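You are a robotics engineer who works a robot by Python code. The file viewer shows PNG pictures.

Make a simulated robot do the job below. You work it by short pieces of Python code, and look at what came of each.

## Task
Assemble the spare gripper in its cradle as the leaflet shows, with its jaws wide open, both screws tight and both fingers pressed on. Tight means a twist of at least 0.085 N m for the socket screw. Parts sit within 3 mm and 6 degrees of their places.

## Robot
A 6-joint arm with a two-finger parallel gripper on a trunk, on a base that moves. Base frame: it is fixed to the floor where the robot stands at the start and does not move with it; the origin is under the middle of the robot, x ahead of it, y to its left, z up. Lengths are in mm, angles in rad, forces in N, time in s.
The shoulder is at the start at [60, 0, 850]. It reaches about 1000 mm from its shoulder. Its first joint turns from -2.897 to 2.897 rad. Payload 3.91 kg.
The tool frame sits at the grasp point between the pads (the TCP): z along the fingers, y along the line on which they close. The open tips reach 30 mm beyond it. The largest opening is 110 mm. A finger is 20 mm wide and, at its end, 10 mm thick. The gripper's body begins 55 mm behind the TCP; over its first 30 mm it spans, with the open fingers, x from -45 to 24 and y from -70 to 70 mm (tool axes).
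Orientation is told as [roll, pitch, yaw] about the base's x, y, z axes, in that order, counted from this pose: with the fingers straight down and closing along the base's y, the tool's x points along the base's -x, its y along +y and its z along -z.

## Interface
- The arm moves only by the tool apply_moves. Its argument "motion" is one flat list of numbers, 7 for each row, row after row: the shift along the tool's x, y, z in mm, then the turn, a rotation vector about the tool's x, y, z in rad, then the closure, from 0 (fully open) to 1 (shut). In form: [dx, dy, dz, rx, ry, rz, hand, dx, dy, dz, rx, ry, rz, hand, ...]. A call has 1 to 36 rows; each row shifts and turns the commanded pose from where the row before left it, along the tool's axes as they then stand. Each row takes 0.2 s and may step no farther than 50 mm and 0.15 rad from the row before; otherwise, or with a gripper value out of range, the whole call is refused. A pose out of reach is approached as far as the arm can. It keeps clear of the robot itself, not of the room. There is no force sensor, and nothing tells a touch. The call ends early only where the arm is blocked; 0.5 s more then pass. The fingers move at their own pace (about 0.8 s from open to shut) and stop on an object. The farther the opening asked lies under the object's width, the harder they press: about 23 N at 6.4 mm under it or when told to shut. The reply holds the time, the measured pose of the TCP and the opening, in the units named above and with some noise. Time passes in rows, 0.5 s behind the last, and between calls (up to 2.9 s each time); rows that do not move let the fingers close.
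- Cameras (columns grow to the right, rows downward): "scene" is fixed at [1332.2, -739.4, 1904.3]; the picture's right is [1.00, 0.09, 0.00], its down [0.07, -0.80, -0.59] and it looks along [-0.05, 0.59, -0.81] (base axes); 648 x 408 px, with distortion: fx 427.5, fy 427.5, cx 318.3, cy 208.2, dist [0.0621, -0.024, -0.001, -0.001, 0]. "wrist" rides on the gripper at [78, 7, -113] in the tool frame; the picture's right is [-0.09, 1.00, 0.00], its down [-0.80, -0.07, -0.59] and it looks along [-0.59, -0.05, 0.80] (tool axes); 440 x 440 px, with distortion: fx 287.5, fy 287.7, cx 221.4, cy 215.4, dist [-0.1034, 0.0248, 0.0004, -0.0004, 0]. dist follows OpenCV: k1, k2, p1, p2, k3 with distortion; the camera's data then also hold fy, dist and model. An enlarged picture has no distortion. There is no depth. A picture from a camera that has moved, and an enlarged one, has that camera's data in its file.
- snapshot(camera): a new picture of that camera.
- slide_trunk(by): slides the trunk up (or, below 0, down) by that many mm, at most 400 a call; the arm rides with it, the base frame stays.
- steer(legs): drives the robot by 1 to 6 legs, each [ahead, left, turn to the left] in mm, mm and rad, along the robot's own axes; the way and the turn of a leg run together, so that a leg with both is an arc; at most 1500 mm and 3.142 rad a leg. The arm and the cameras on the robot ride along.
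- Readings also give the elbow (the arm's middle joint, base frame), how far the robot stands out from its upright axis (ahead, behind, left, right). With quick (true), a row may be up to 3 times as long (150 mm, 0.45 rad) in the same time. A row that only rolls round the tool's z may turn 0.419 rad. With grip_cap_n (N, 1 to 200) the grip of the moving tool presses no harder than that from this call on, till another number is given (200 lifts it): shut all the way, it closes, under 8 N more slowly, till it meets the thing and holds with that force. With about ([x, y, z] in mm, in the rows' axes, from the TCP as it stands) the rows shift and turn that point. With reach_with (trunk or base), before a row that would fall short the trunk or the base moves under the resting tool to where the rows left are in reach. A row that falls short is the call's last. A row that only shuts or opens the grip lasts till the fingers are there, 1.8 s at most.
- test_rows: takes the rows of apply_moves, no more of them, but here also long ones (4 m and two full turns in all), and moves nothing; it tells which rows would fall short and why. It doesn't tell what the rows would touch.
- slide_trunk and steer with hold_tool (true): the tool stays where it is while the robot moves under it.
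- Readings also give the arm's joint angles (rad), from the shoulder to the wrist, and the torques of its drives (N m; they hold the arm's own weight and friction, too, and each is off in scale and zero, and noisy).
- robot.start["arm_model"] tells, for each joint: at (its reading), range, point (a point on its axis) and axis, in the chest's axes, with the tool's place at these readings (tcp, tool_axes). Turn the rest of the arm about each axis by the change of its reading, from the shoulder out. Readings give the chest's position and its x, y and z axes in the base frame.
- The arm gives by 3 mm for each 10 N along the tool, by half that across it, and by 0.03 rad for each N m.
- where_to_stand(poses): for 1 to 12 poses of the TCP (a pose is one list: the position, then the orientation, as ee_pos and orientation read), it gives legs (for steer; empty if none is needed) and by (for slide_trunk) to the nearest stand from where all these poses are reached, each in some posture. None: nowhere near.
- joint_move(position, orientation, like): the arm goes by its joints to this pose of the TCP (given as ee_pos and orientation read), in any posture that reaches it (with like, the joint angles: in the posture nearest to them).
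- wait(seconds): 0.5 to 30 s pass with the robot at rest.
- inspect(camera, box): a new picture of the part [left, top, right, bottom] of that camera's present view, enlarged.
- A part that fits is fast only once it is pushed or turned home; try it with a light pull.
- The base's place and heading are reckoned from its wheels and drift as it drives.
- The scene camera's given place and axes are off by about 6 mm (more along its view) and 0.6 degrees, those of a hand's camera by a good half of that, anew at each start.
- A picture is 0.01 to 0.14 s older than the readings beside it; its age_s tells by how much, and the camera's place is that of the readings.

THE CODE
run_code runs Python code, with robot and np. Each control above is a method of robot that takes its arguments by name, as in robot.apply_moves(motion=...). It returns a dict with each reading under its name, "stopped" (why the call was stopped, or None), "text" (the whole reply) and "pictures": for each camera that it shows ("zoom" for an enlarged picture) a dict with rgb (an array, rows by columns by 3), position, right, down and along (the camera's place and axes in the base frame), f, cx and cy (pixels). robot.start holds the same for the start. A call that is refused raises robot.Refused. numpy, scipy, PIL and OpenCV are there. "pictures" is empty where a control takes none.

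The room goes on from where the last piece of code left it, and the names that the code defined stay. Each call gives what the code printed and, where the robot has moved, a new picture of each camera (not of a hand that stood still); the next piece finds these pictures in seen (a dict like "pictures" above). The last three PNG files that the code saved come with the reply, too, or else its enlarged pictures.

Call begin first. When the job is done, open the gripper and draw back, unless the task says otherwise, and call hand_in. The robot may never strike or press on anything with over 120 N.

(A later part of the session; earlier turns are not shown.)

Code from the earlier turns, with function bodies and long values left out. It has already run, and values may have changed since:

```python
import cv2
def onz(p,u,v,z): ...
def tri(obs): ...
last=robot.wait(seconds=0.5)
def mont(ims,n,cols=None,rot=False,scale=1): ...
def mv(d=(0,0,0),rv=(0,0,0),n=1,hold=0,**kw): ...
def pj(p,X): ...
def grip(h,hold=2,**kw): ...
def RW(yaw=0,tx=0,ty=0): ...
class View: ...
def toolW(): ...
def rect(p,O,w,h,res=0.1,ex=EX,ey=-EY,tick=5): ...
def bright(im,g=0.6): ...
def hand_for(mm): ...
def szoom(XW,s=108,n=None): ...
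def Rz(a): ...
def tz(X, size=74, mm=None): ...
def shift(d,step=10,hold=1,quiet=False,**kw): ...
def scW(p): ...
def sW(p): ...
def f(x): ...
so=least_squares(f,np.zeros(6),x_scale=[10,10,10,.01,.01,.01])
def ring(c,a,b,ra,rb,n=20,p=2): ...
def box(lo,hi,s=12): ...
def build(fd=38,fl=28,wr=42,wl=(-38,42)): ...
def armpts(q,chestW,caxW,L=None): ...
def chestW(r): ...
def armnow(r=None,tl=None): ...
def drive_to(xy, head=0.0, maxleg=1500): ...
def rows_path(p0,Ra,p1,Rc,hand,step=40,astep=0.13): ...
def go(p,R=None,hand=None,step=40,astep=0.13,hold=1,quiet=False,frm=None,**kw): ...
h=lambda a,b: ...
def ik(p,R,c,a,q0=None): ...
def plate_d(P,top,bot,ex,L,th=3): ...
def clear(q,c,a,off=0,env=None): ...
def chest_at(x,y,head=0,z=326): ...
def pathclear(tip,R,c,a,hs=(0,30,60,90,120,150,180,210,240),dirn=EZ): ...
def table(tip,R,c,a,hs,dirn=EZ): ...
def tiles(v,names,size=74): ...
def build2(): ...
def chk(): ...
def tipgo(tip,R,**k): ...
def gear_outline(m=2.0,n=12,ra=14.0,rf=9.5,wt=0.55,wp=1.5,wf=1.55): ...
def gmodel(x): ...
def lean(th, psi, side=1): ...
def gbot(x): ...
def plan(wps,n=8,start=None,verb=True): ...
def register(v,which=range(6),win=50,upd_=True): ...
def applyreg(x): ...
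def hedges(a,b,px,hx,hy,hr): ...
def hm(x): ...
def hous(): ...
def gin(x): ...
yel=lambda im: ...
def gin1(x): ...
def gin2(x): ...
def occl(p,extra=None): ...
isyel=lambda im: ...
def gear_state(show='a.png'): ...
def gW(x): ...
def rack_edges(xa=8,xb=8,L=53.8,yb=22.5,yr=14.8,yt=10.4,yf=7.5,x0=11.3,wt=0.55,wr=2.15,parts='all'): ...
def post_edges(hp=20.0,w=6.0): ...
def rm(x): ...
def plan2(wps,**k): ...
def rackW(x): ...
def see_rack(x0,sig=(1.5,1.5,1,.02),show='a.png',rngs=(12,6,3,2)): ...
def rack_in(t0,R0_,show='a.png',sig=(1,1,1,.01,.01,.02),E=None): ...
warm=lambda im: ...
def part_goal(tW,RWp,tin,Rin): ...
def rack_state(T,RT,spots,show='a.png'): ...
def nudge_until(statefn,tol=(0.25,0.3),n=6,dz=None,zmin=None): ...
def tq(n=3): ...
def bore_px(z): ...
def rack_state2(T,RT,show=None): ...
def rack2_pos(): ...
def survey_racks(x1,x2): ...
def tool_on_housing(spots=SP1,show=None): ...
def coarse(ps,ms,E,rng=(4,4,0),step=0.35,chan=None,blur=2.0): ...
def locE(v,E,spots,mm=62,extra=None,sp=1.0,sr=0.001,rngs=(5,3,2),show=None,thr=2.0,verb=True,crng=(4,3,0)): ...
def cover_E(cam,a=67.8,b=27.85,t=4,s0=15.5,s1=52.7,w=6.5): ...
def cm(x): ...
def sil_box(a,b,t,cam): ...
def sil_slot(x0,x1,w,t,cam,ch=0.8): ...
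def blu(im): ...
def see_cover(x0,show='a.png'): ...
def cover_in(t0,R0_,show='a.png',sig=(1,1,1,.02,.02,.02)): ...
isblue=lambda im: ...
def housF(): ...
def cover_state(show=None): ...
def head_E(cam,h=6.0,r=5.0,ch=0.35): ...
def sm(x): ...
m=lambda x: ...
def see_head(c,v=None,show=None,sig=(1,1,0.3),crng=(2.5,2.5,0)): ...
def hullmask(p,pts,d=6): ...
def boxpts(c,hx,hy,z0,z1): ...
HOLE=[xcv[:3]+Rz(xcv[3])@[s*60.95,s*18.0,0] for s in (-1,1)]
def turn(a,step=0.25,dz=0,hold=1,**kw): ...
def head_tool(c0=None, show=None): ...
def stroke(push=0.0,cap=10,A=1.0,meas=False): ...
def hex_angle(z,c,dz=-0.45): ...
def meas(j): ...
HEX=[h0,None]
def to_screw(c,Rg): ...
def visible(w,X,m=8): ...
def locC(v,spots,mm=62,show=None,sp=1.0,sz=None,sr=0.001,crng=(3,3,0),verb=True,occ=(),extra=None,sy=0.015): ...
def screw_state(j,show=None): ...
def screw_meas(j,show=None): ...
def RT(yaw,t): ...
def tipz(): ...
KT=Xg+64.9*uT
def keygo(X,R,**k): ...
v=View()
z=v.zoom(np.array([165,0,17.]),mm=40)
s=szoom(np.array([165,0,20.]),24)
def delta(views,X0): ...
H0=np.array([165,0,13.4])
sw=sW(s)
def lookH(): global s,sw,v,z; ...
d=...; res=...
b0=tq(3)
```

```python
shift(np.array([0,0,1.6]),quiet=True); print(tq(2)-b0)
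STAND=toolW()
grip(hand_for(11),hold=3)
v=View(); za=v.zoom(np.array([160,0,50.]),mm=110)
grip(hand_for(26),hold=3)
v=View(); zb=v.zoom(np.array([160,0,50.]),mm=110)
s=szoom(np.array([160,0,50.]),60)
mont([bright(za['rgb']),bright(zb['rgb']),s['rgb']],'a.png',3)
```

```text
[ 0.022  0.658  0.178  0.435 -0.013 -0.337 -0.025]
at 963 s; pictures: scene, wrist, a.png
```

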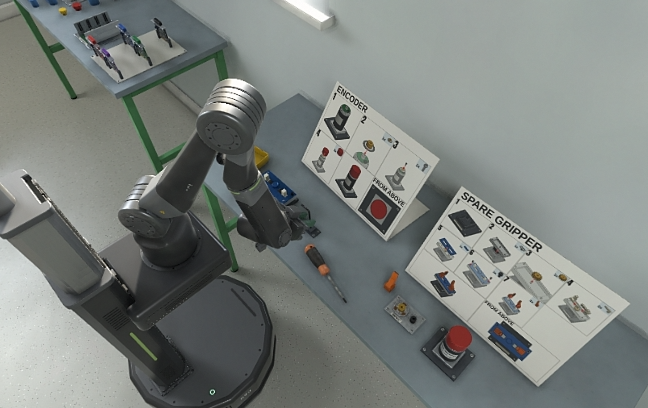

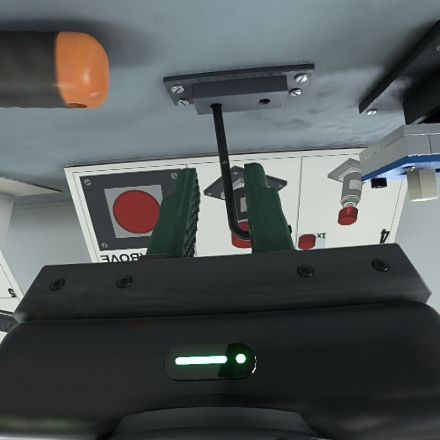

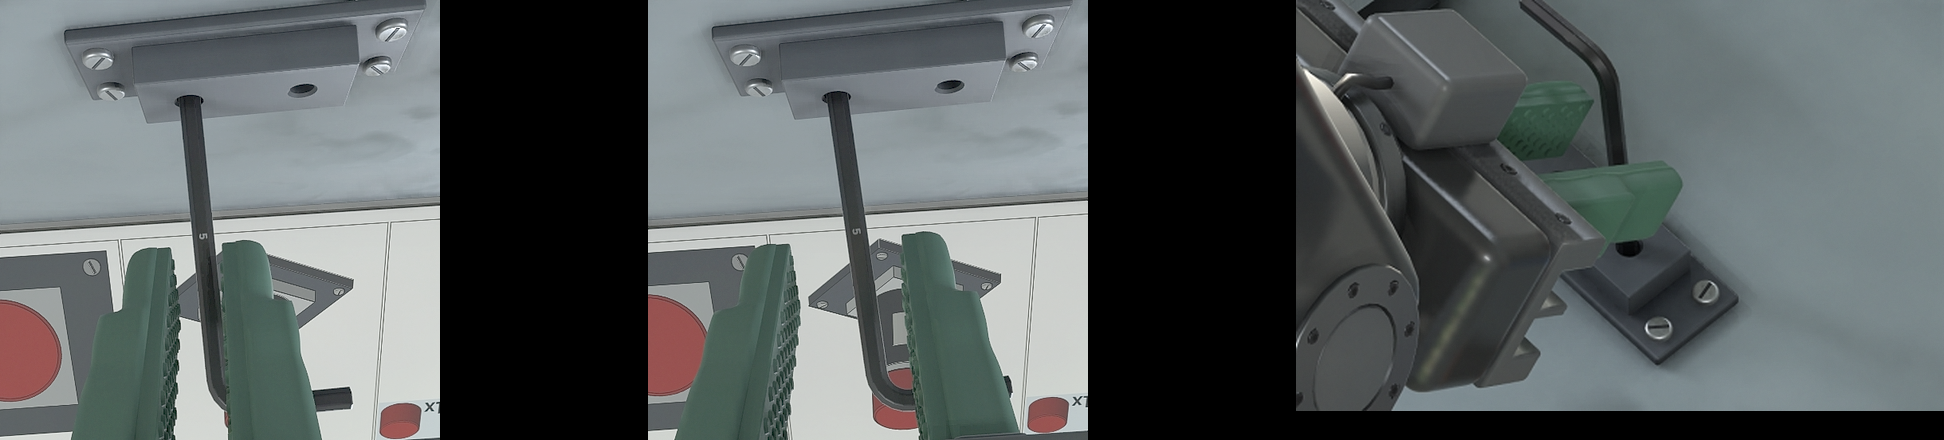

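```python
mv((0,0,-15),n=1); mv((0,0,-30),n=2,hold=1)
print(toolW()[0])
va=View(); 
try: print(va.loc([4,5]))
except Exception as e: print('loc',e)
za=va.zoom(np.array([155,0,52.]),mm=110)
s=szoom(np.array([155,0,55.]),60); swa=sW(s)
mont([bright(za['rgb']),s['rgb']],'a.png',2,scale=1.5)
```

```text
[165.292 -63.171 112.105]
loc [4] shift [-1.015 -0.975 -1.284] [-0.826  0.14   0.547] rms 0.01
<View object at 0x7f8459296b70>
at 965 s; pictures: scene, wrist, a.png
```

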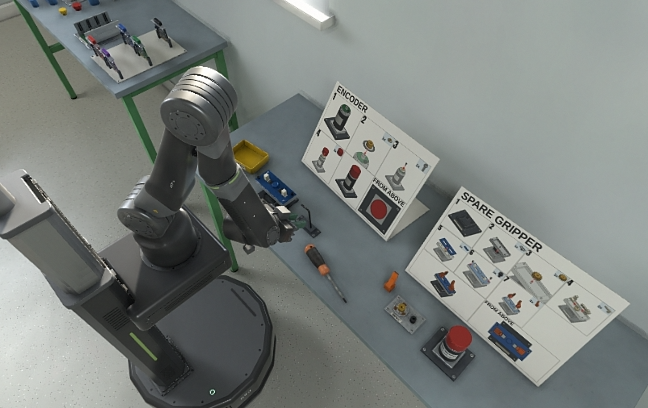

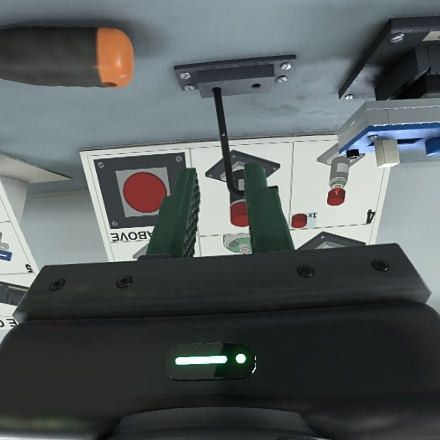

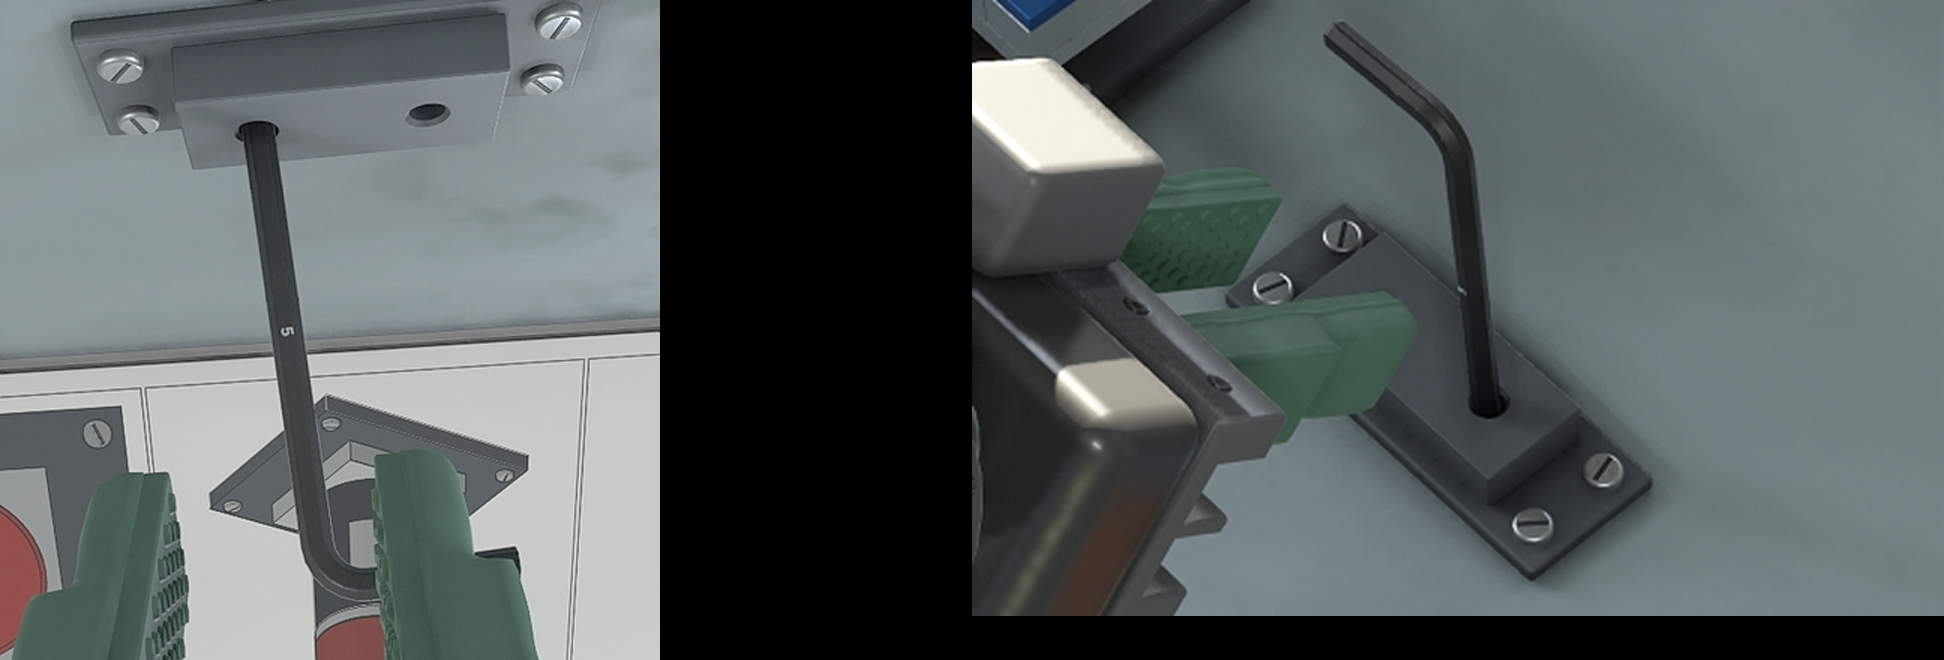

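```python
r_=rect(za,np.array([152,0,55.]),70,110,res=0.125,ex=np.array([1.,0,0]),ey=np.array([0,0,-1.]))
# scene offset from the hole
off=pj(swa,H0).ravel()-np.array([1489-972,403])/1.5; print(off)
print('hole by wrist',onz(za,258/1.5,131/1.5,13.4), onz(za,428/1.5,115/1.5,13.4))
Ps=tri([(za,521/1.5,561/1.5),(swa,(1333-972)/1.5+off[0],31/1.5+off[1])]); print(Ps)
mont([bright(r_)],'a.png',1)
```

```text
[-0.615  1.603]
hole by wrist [164.643   0.866  13.4  ] [134.77    1.131  13.4  ]
(array([125.63 ,  -1.237,  93.226]), [0.17, 0.17])
at 965 s; pictures: a.png
```

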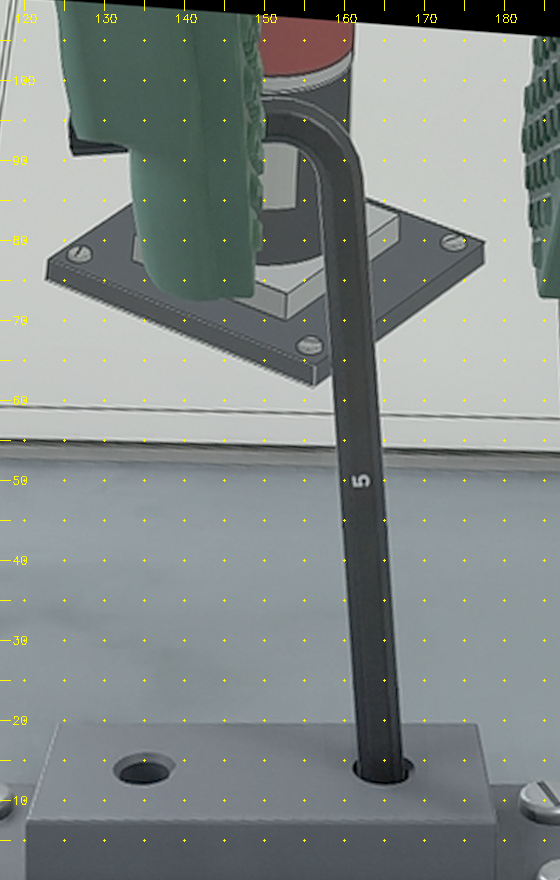

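```python
a_=np.array([-0.068,0,1.]);a_/=np.linalg.norm(a_)
C=np.array([158.9,-0.4,95.3]); Rg=RT(np.pi/2,-0.068)
TG=C+5*a_+0.8*Rg[:,0]
shift(np.array([0,-10,60.]),step=20,quiet=True)
tipgo(np.array([160,-30,170.]),RW(0.3,0),quiet=True,hold=0)
go(TG+70*a_,Rg,hand=hand_for(20),quiet=True)
go(TG+42*a_,Rg,step=15)
print(last['joint angles'] if 'joint angles' in last else last.keys())
vb=View().loc([4,5]); zb=vb.zoom(np.array([152,0,65.]),mm=90)
s=szoom(np.array([155,0,75.]),60)
mont([bright(zb['rgb']),s['rgb']],'a.png',2,scale=1.5); print(vb.tool())
```

```text
clear [('fing-L1', 209), ('body-L1', 233), ('wrist-L1', 261), ('fore-L1', 289), ('fing-L2', 310)] tq [0.13, -13.16, 0.34, -6.53, -0.57, -0.09, -0.21]
t 972.2 W [156.28   0.66 142.6 ] yaw,tilt [ 1.569  0.006 -0.069] open 19.8 q [0.304, 0.532, 0.0, 1.874, -0.101, 0.71, -1.792]
[0.304, 0.532, 0.0, 1.874, -0.101, 0.71, -1.792]
no landmarks
(array([156.279,   0.661, 142.595]), array([[ 0.998, -0.001,  0.069],
       [-0.002, -1.   ,  0.006],
       [ 0.069, -0.007, -0.998]]))
at 972 s; pictures: scene, wrist, a.png
```

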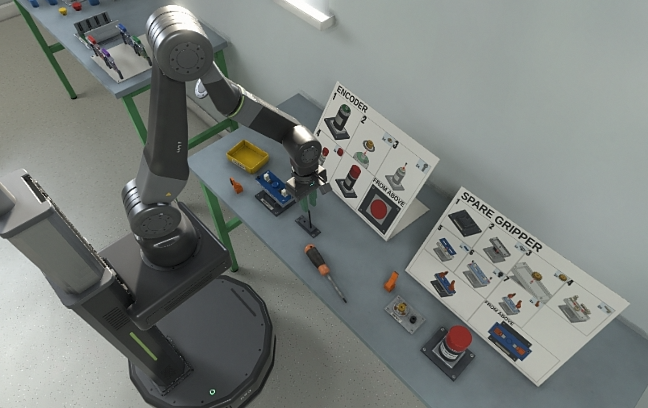

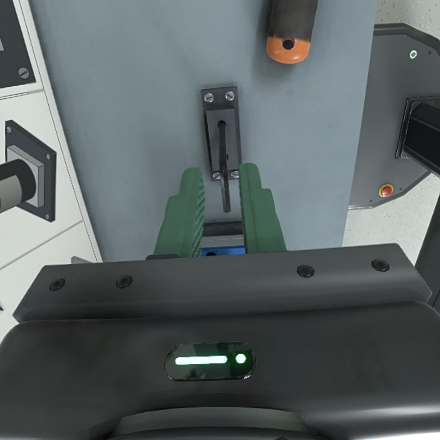

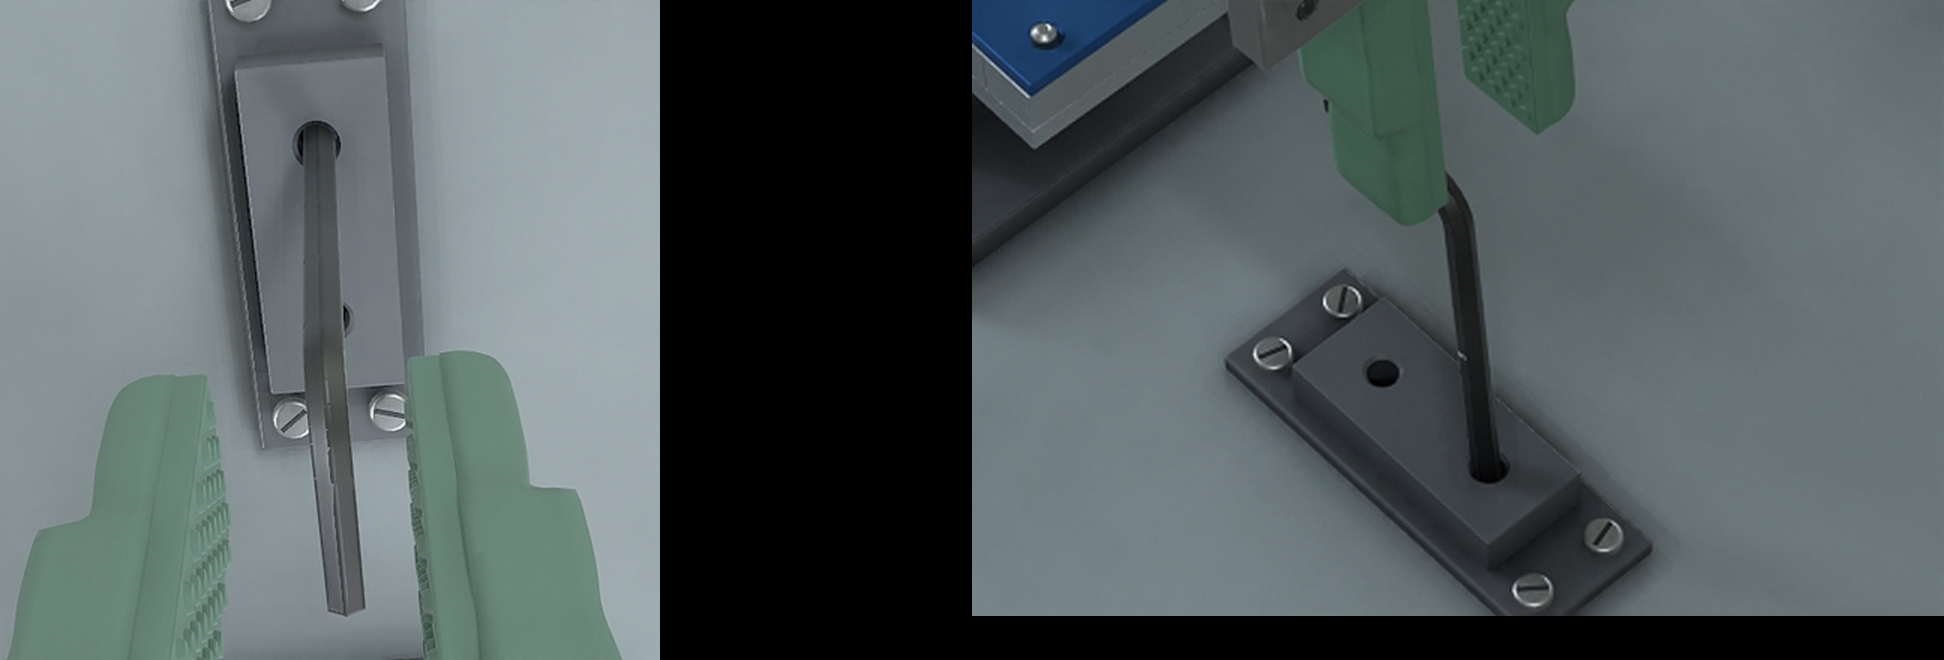

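```python
go(TG,Rg,step=10)
def holeT():
    zt=tz(np.array([-0.8,0,87.]),mm=30)
    return zt
zt=holeT(); zt2=tz(np.array([-0.8,0,45.]),mm=90)
vb=View(); p_,R_=vb.tool(); print(R_.T@(H0-p_))
nT=R_.T@np.array([0,0,1.]); XH=R_.T@(H0-p_)
r_=rect(zt,XH,24,24,res=0.05,ex=R_.T@np.array([1.,0,0]),ey=R_.T@np.array([0,-1.,0]),tick=2)
s=szoom(np.array([155,0,65.]),60)
mont([bright(r_),bright(zt2['rgb']),s['rgb']],'a.png',3)
```

```text
t 973.6 W [159.47  -1.45 100.32] yaw,tilt [ 1.578  0.004 -0.068] open 19.8 q [0.312, 0.635, 0.0, 1.901, -0.119, 0.583, -1.787]
[-0.401 -1.082 87.102]
at 974 s; pictures: scene, wrist, a.png
```

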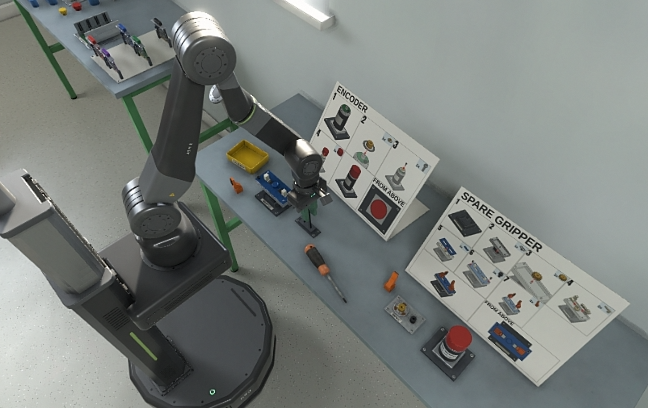

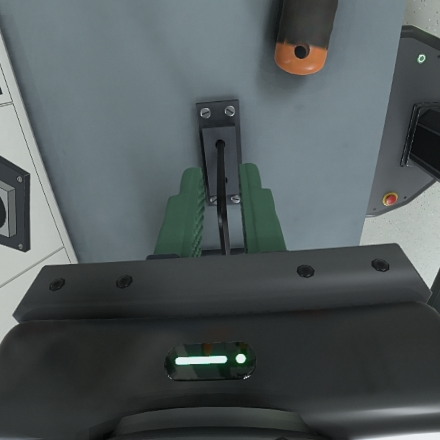

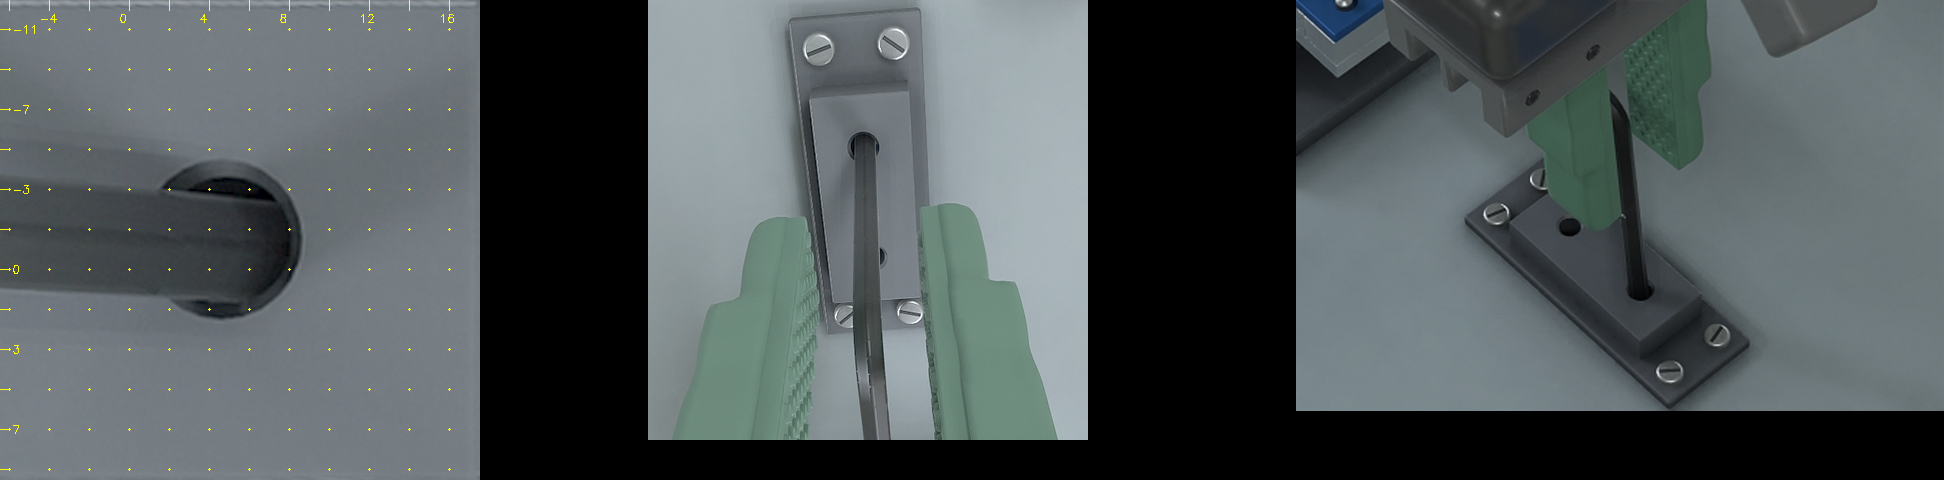

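```python
shift(np.array([-1.0,0.7,1.3]),quiet=True); shift(np.array([0,0,-1.3]),quiet=True)
zt=holeT(); vb=View(); p_,R_=vb.tool()
r_=rect(zt,XH,24,24,res=0.05,ex=R_.T@np.array([1.,0,0]),ey=R_.T@np.array([0,-1.,0]),tick=2)
b0=tq(3)
grip(1.0,hold=4); print(last['opening'], tq(3)-b0)
zt=holeT()
r2=rect(zt,XH,24,24,res=0.05,ex=R_.T@np.array([1.,0,0]),ey=R_.T@np.array([0,-1.,0]),tick=2)
zt2=tz(np.array([-0.8,0,45.]),mm=90)
REGRIP=toolW()
mont([bright(r_),bright(r2),bright(zt2['rgb'])],'a.png',3)
```

```text
4.8 [-0.16  -0.09   0.12  -0.013  0.003 -0.043  0.05 ]
at 978 s; pictures: scene, wrist, a.png
```

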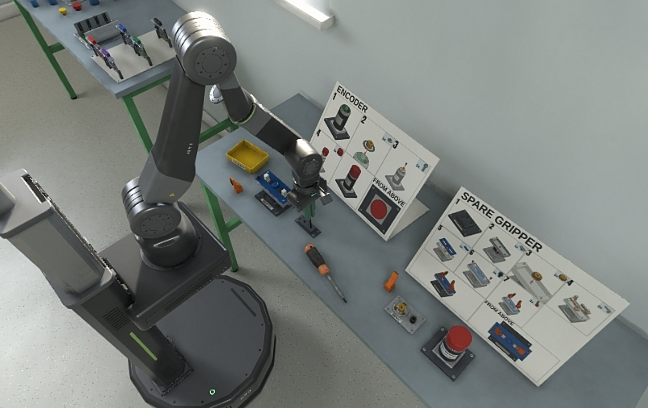

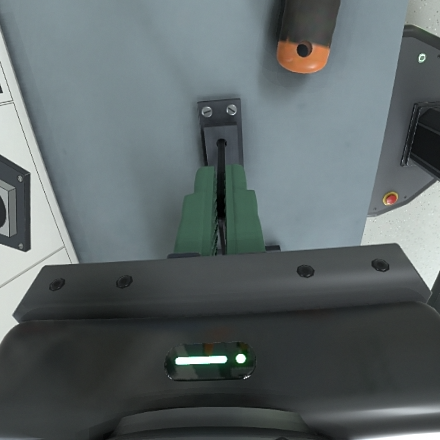

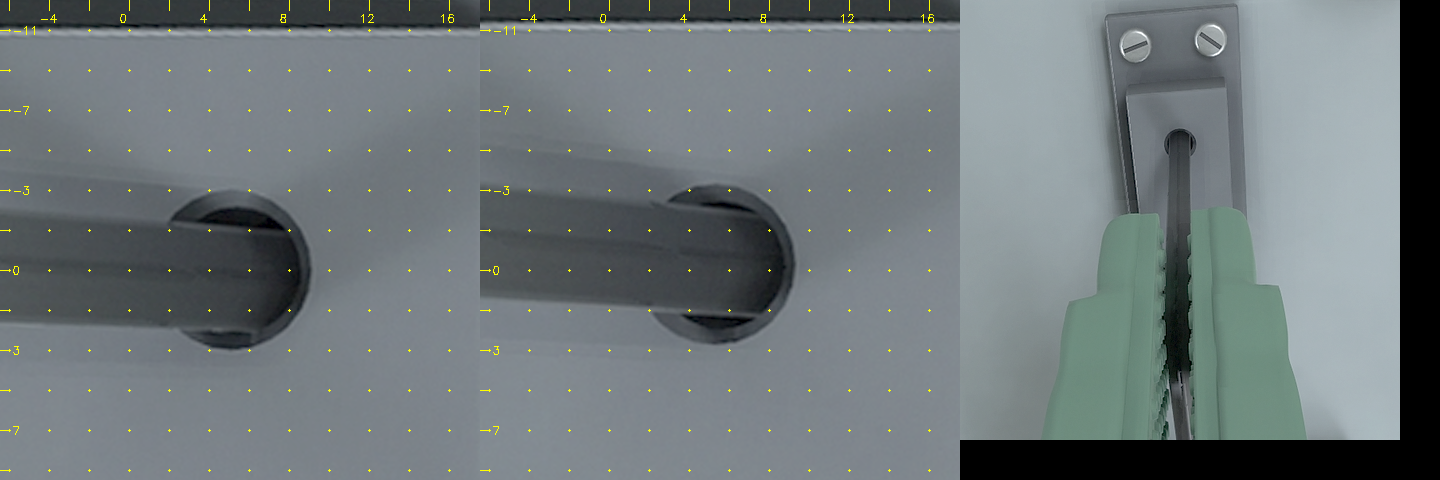

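```python
mv((0,0,-16),n=4,hold=1); print(tq(1)-b0)
KT=np.array([-1.0,-0.2,97.0])
zt=tz(KT,mm=20)
shift(np.array([0,0,90.]),step=25,quiet=True)
print(HEX,HOLE)
Y1=np.deg2rad(89.0)
keygo([HOLE[1][0],HOLE[1][1],110],RW(Y1),quiet=True)
keygo([HOLE[1][0],HOLE[1][1],81],RW(Y1),step=12)
HS=[np.array([h[0],h[1],70.7]) for h in HOLE]
def lookS(j,show=True,extra=[]):
    global v,z,s,sw,so
    v=View(); z=v.zoom(HS[j]+[0,0,2],mm=30); s=szoom(HS[j]+[0,0,2],24); sw=sW(s)
    c=pj(sw,HS[j]).ravel(); x0,y0=int(c[0])-55,int(c[1])-65; so=np.array([x0,y0])
    crop=cv2.resize(s['rgb'][y0:y0+110,x0:x0+110],None,fx=4,fy=4,interpolation=cv2.INTER_CUBIC)
    if show: mont([bright(z['rgb']),bright(crop)]+extra,'a.png',2+len(extra),scale=1.5)
lookS(1,extra=[bright(zt['rgb'])])
```

```text
[ 0.767  0.333 -0.16  -0.343  0.03  -0.007 -0.09 ]
[np.float64(-17.417728221070202), np.float64(-1.0602724498906366)] [array([-60.976, -18.673,  64.6  ]), array([60.816, 17.693, 64.6  ])]
t 983.0 W [ 62.3   16.69 178.28] yaw,tilt [ 1.554  0.001 -0.001] open 4.8 q [0.084, 0.438, 0.0, 1.859, -0.002, 0.841, -1.632]
at 983 s; pictures: scene, wrist, a.png
```

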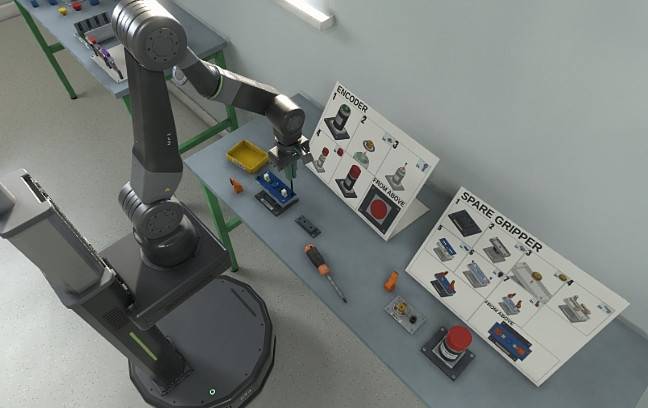

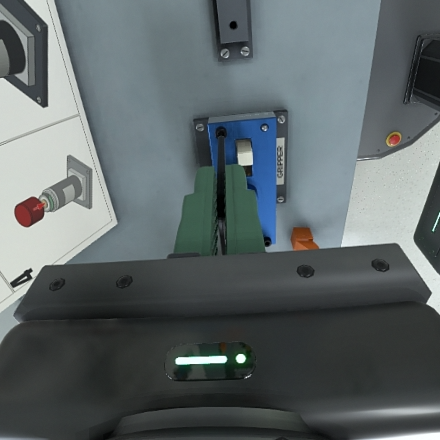

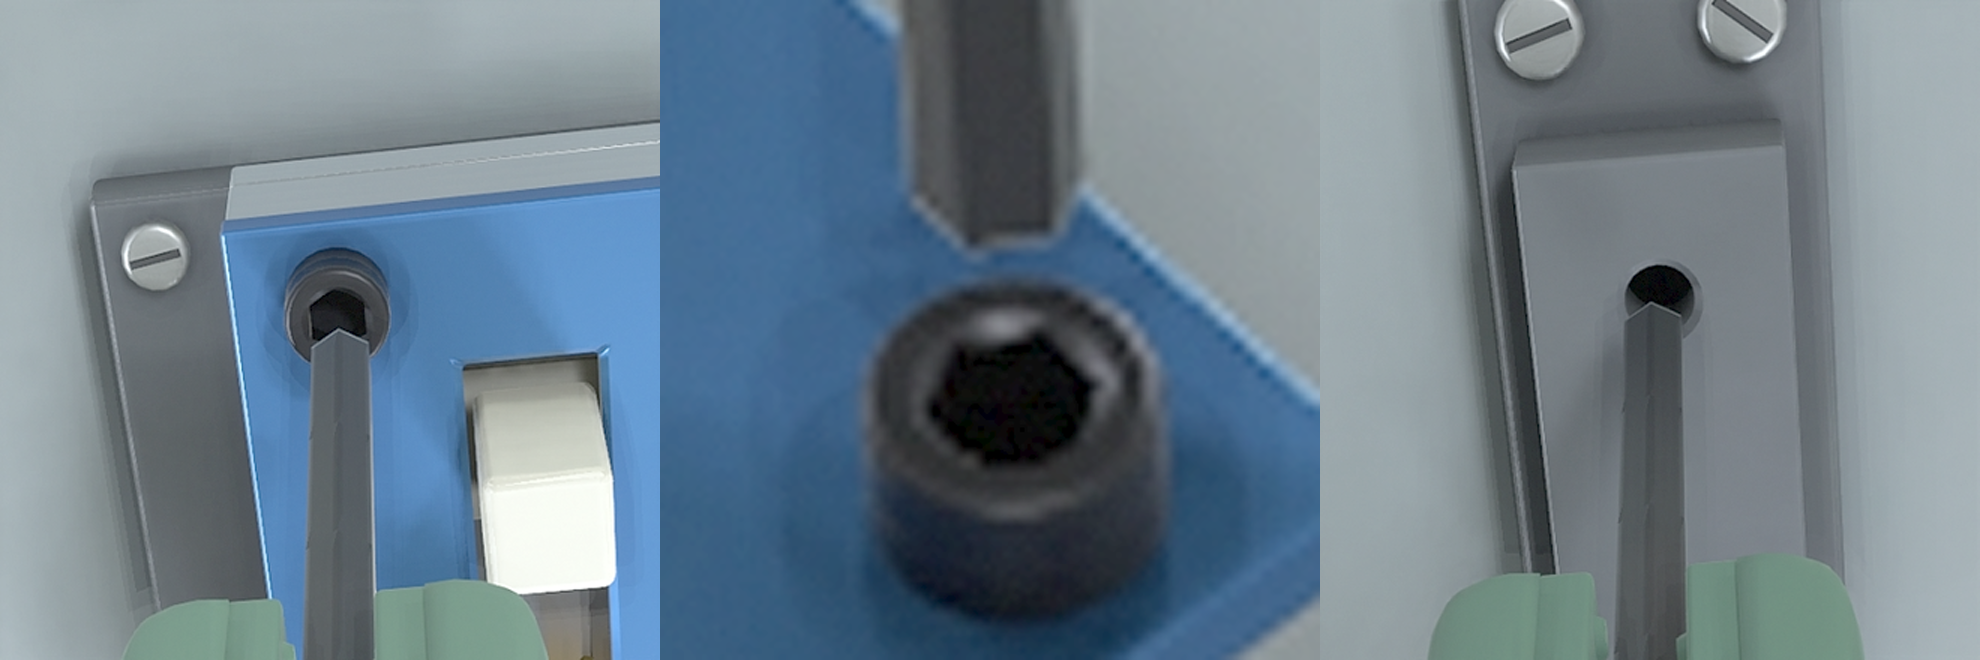

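```python
d,res=delta([(z,np.array([338,317])/1.5,np.array([341,361])/1.5),(sw,np.array([1016-660,400])/6,np.array([998-660,190])/6)],HS[1]+[0,0,5]); print(d,res)
shift(np.array([-d[0],-d[1],-(d[2]-2.5)]),step=4)
b0=tq(8); print(b0)
lookS(1)
```

```text
[ 0.253 -0.32  11.292] [-0.035 -0.049 -0.054 -0.024]
t 984.0 W [ 62.12  16.21 169.96] yaw,tilt [ 1.554  0.002 -0.003] open 4.8 q [0.082, 0.452, 0.0, 1.871, -0.002, 0.815, -1.63]
    ee [ 61.7  17.5 172.6] tq [-0.66, -13.18, 0.64, -5.75, -0.67, -0.12, -0.15]
[ -0.286 -13.799   0.515  -6.007  -0.648  -0.033  -0.189]
at 988 s; pictures: scene, wrist, a.png
```

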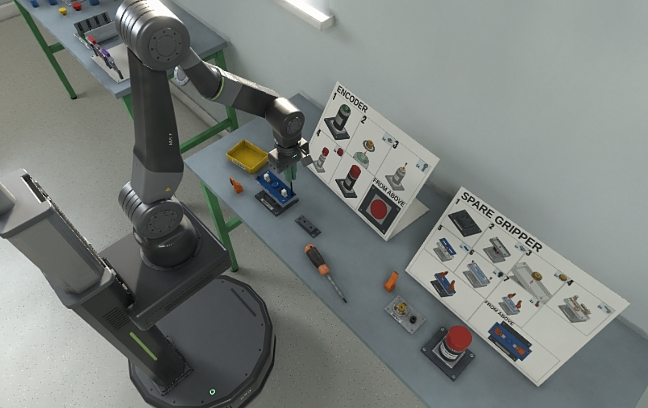

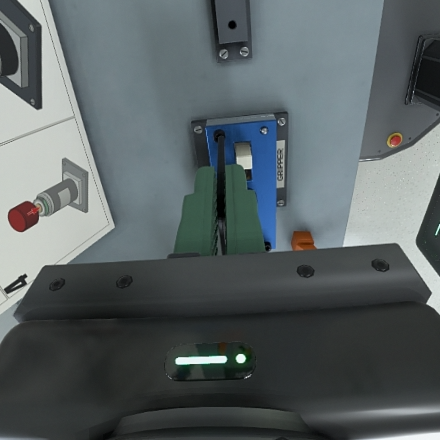

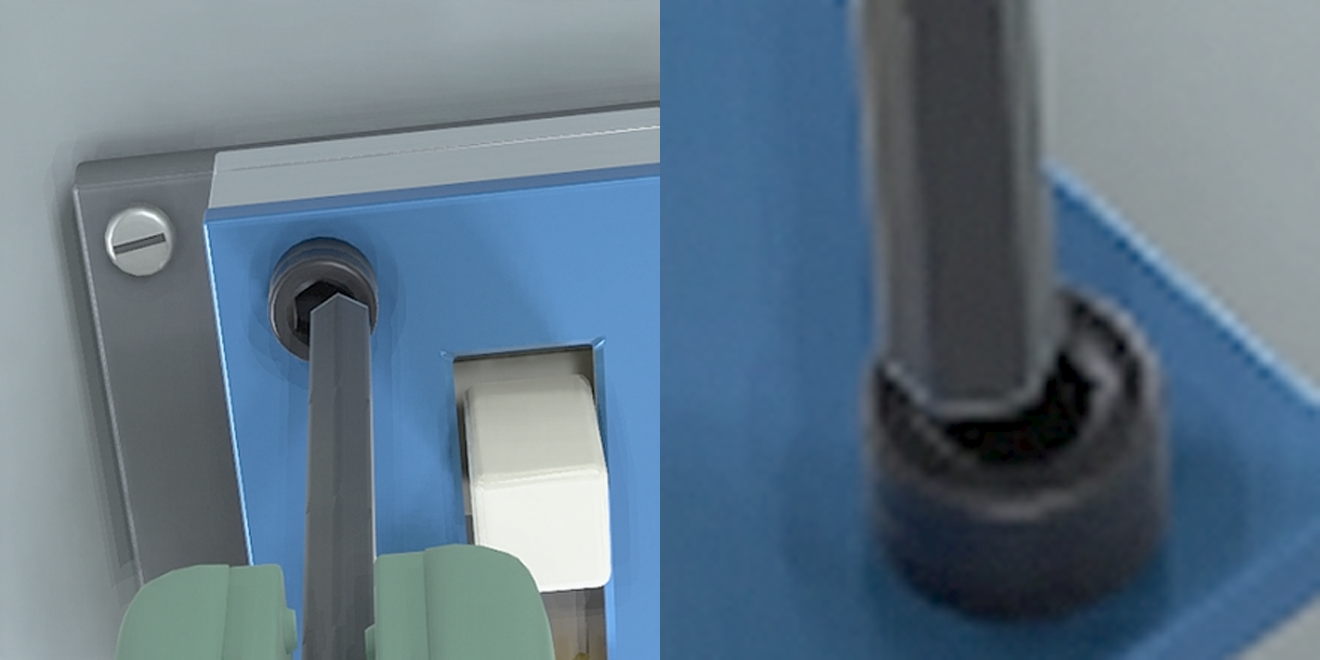

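```python
d,res=delta([(z,np.array([324,308])/1.5,np.array([341,326])/1.5),(sw,np.array([1016-660,400])/6,np.array([972-660,358])/6)],HS[1]+[0,0,2]); print(d,res)
shift(np.array([-d[0],-d[1],-1.2]))
lookS(1)
```

```text
[-0.506 -1.404  2.987] [-0.082 -0.12  -0.131 -0.059]
t 988.2 W [ 63.29  17.77 168.25] yaw,tilt [ 1.552  0.003 -0.001] open 4.8 q [0.086, 0.457, 0.0, 1.868, -0.002, 0.813, -1.634]
    ee [ 63.   19.2 170. ] tq [-0.11, -13.7, 0.26, -5.96, -0.57, -0.08, -0.22]
at 988 s; pictures: scene, wrist, a.png
```

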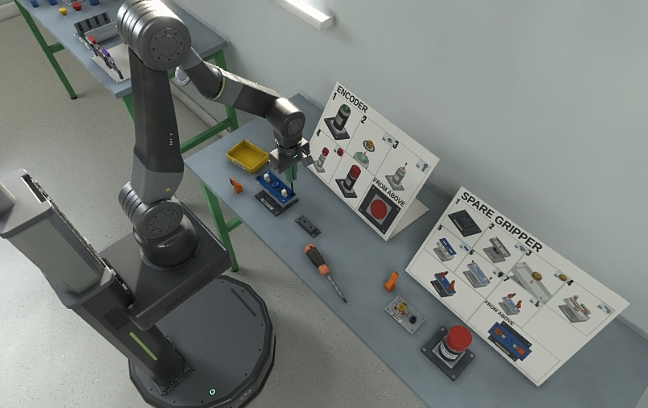

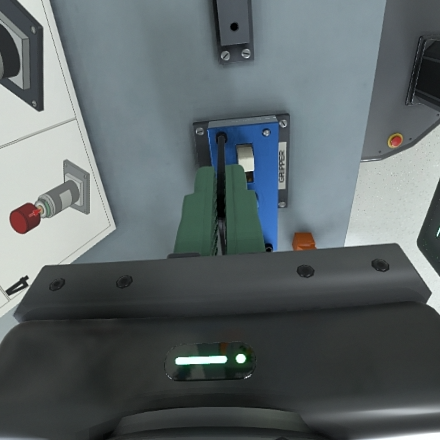

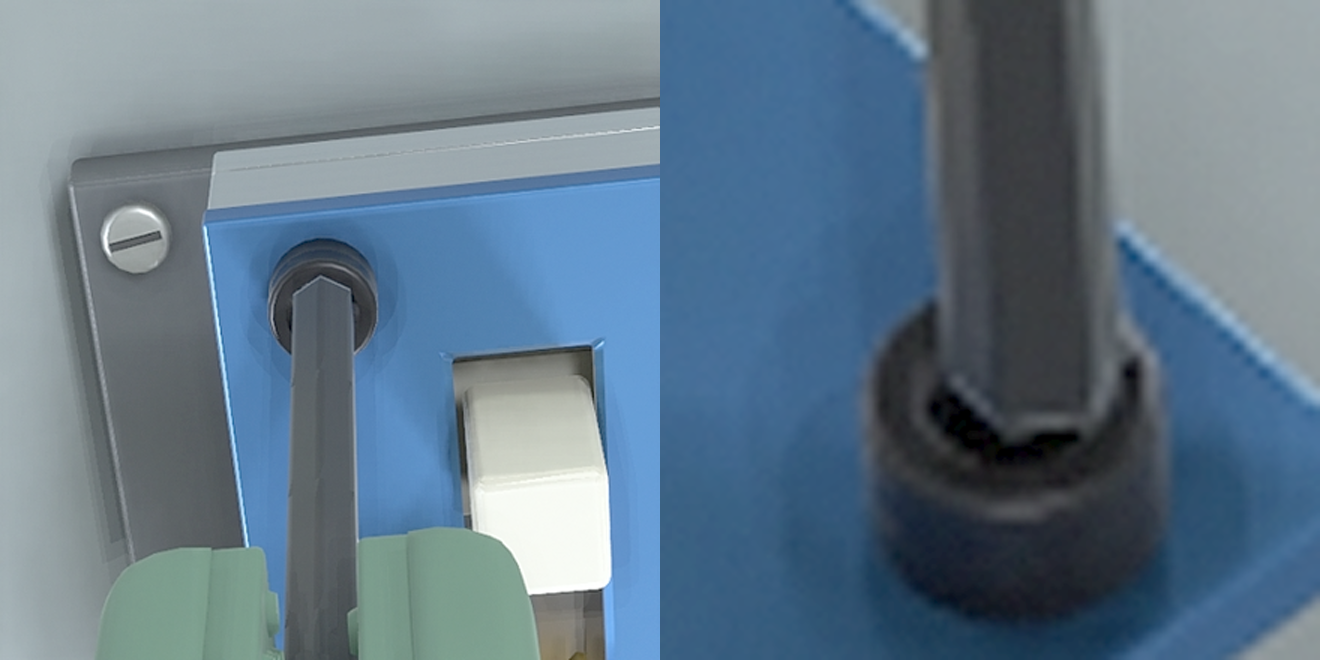

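```python
d,res=delta([(z,np.array([323.5,309.5])/1.5,np.array([323.5,309])/1.5),(sw,np.array([1016-660,400])/6,np.array([1032-660,368])/6)],HS[1]+[0,0,2]); print(d,res)
shift(np.array([-d[0],-d[1],-1.3]),quiet=True)
shift(np.array([0,0,-1.5]),quiet=True); print(tq(2)-b0)
lookS(1)
```

```text
[ 1.169 -0.137  2.83 ] [0.007 0.01  0.011 0.005]
[-0.014 -0.151 -0.1   -0.308  0.003  0.007  0.019]
at 990 s; pictures: scene, wrist, a.png
```

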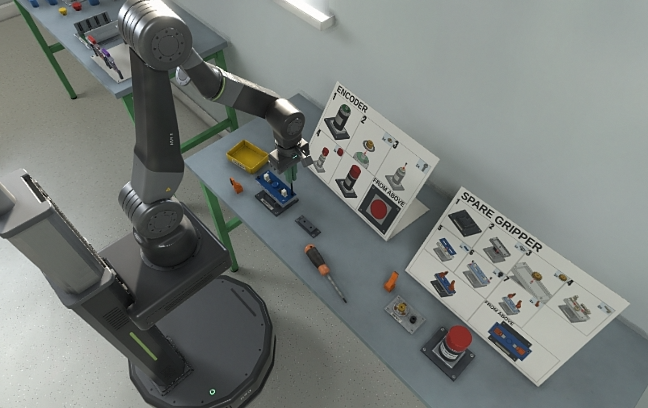

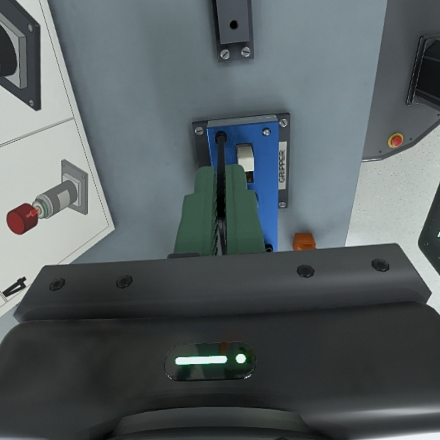

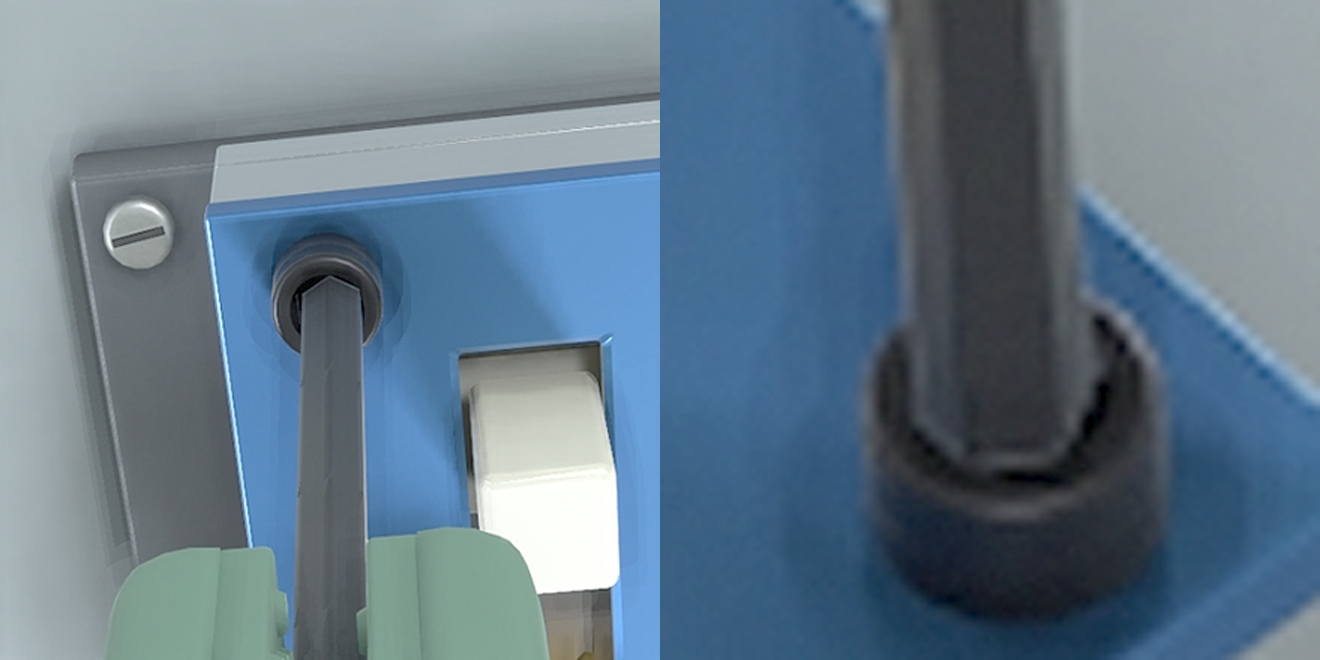

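```python
def feed(n=5,first=(0,0),lim=1.0):
    for i in range(n):
        shift(np.array([first[0]*(i==0),first[1]*(i==0),-1.3]),quiet=True)
        t=tq(3); p_,R_=toolW(); print(i,np.round(p_+R_@KT,1),np.round(t-b0,2))
        if t[1]-b0[1]>lim: break
feed(5,(0,0.3))
lookS(1)
```

```text
0 [60.7 18.6 66.9] [-0.14  0.31 -0.43  0.72  0.16  0.21  0.01]
1 [60.3 18.1 67.2] [-0.53 -0.23 -0.27  0.06  0.2   0.15  0.01]
2 [61.4 19.1 64.4] [-0.12  0.17 -0.34  0.08  0.12 -0.15 -0.  ]
3 [60.3 19.2 65.3] [-0.44  0.97 -0.06  0.84  0.4  -0.01 -0.  ]
4 [61.3 18.8 63.6] [-0.69  1.47 -0.29  0.66  0.49 -0.23 -0.01]
at 998 s; pictures: scene, wrist, a.png
```

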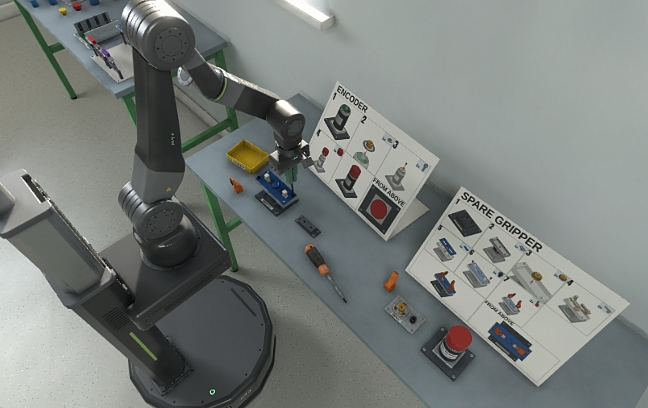

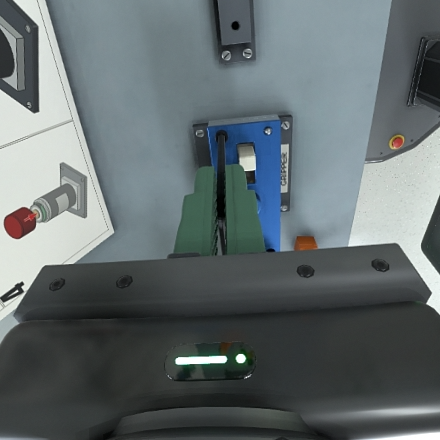

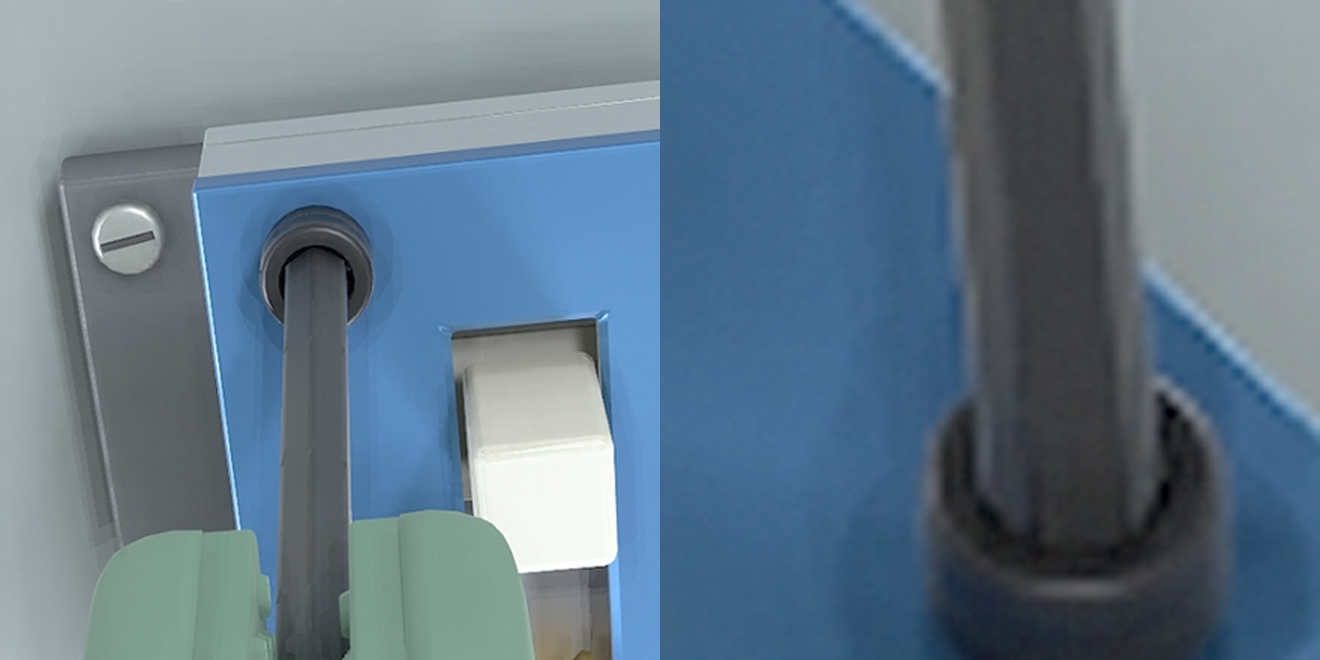

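```python
s1=szoom(np.array([0,0,45.]),60)
shift(np.array([0,0,1.5]),quiet=True); print(tq(3)-b0)
shift(np.array([0,0,1.3]),quiet=True); print(tq(3)-b0)
s2=szoom(np.array([0,0,45.]),60)
lookS(1,show=False)
crop=cv2.resize(s['rgb'][so[1]:so[1]+110,so[0]:so[0]+110],None,fx=4,fy=4,interpolation=cv2.INTER_CUBIC)
mont([bright(s1['rgb']),bright(s2['rgb']),bright(z['rgb']),bright(crop)],'a.png',2,scale=1.4)
```

```text
[-0.234  0.442 -0.122  0.334  0.171 -0.007  0.019]
[ 0.706 -0.621 -0.075 -0.146 -0.312 -0.128  0.035]
at 1001 s; pictures: scene, wrist, a.png
```

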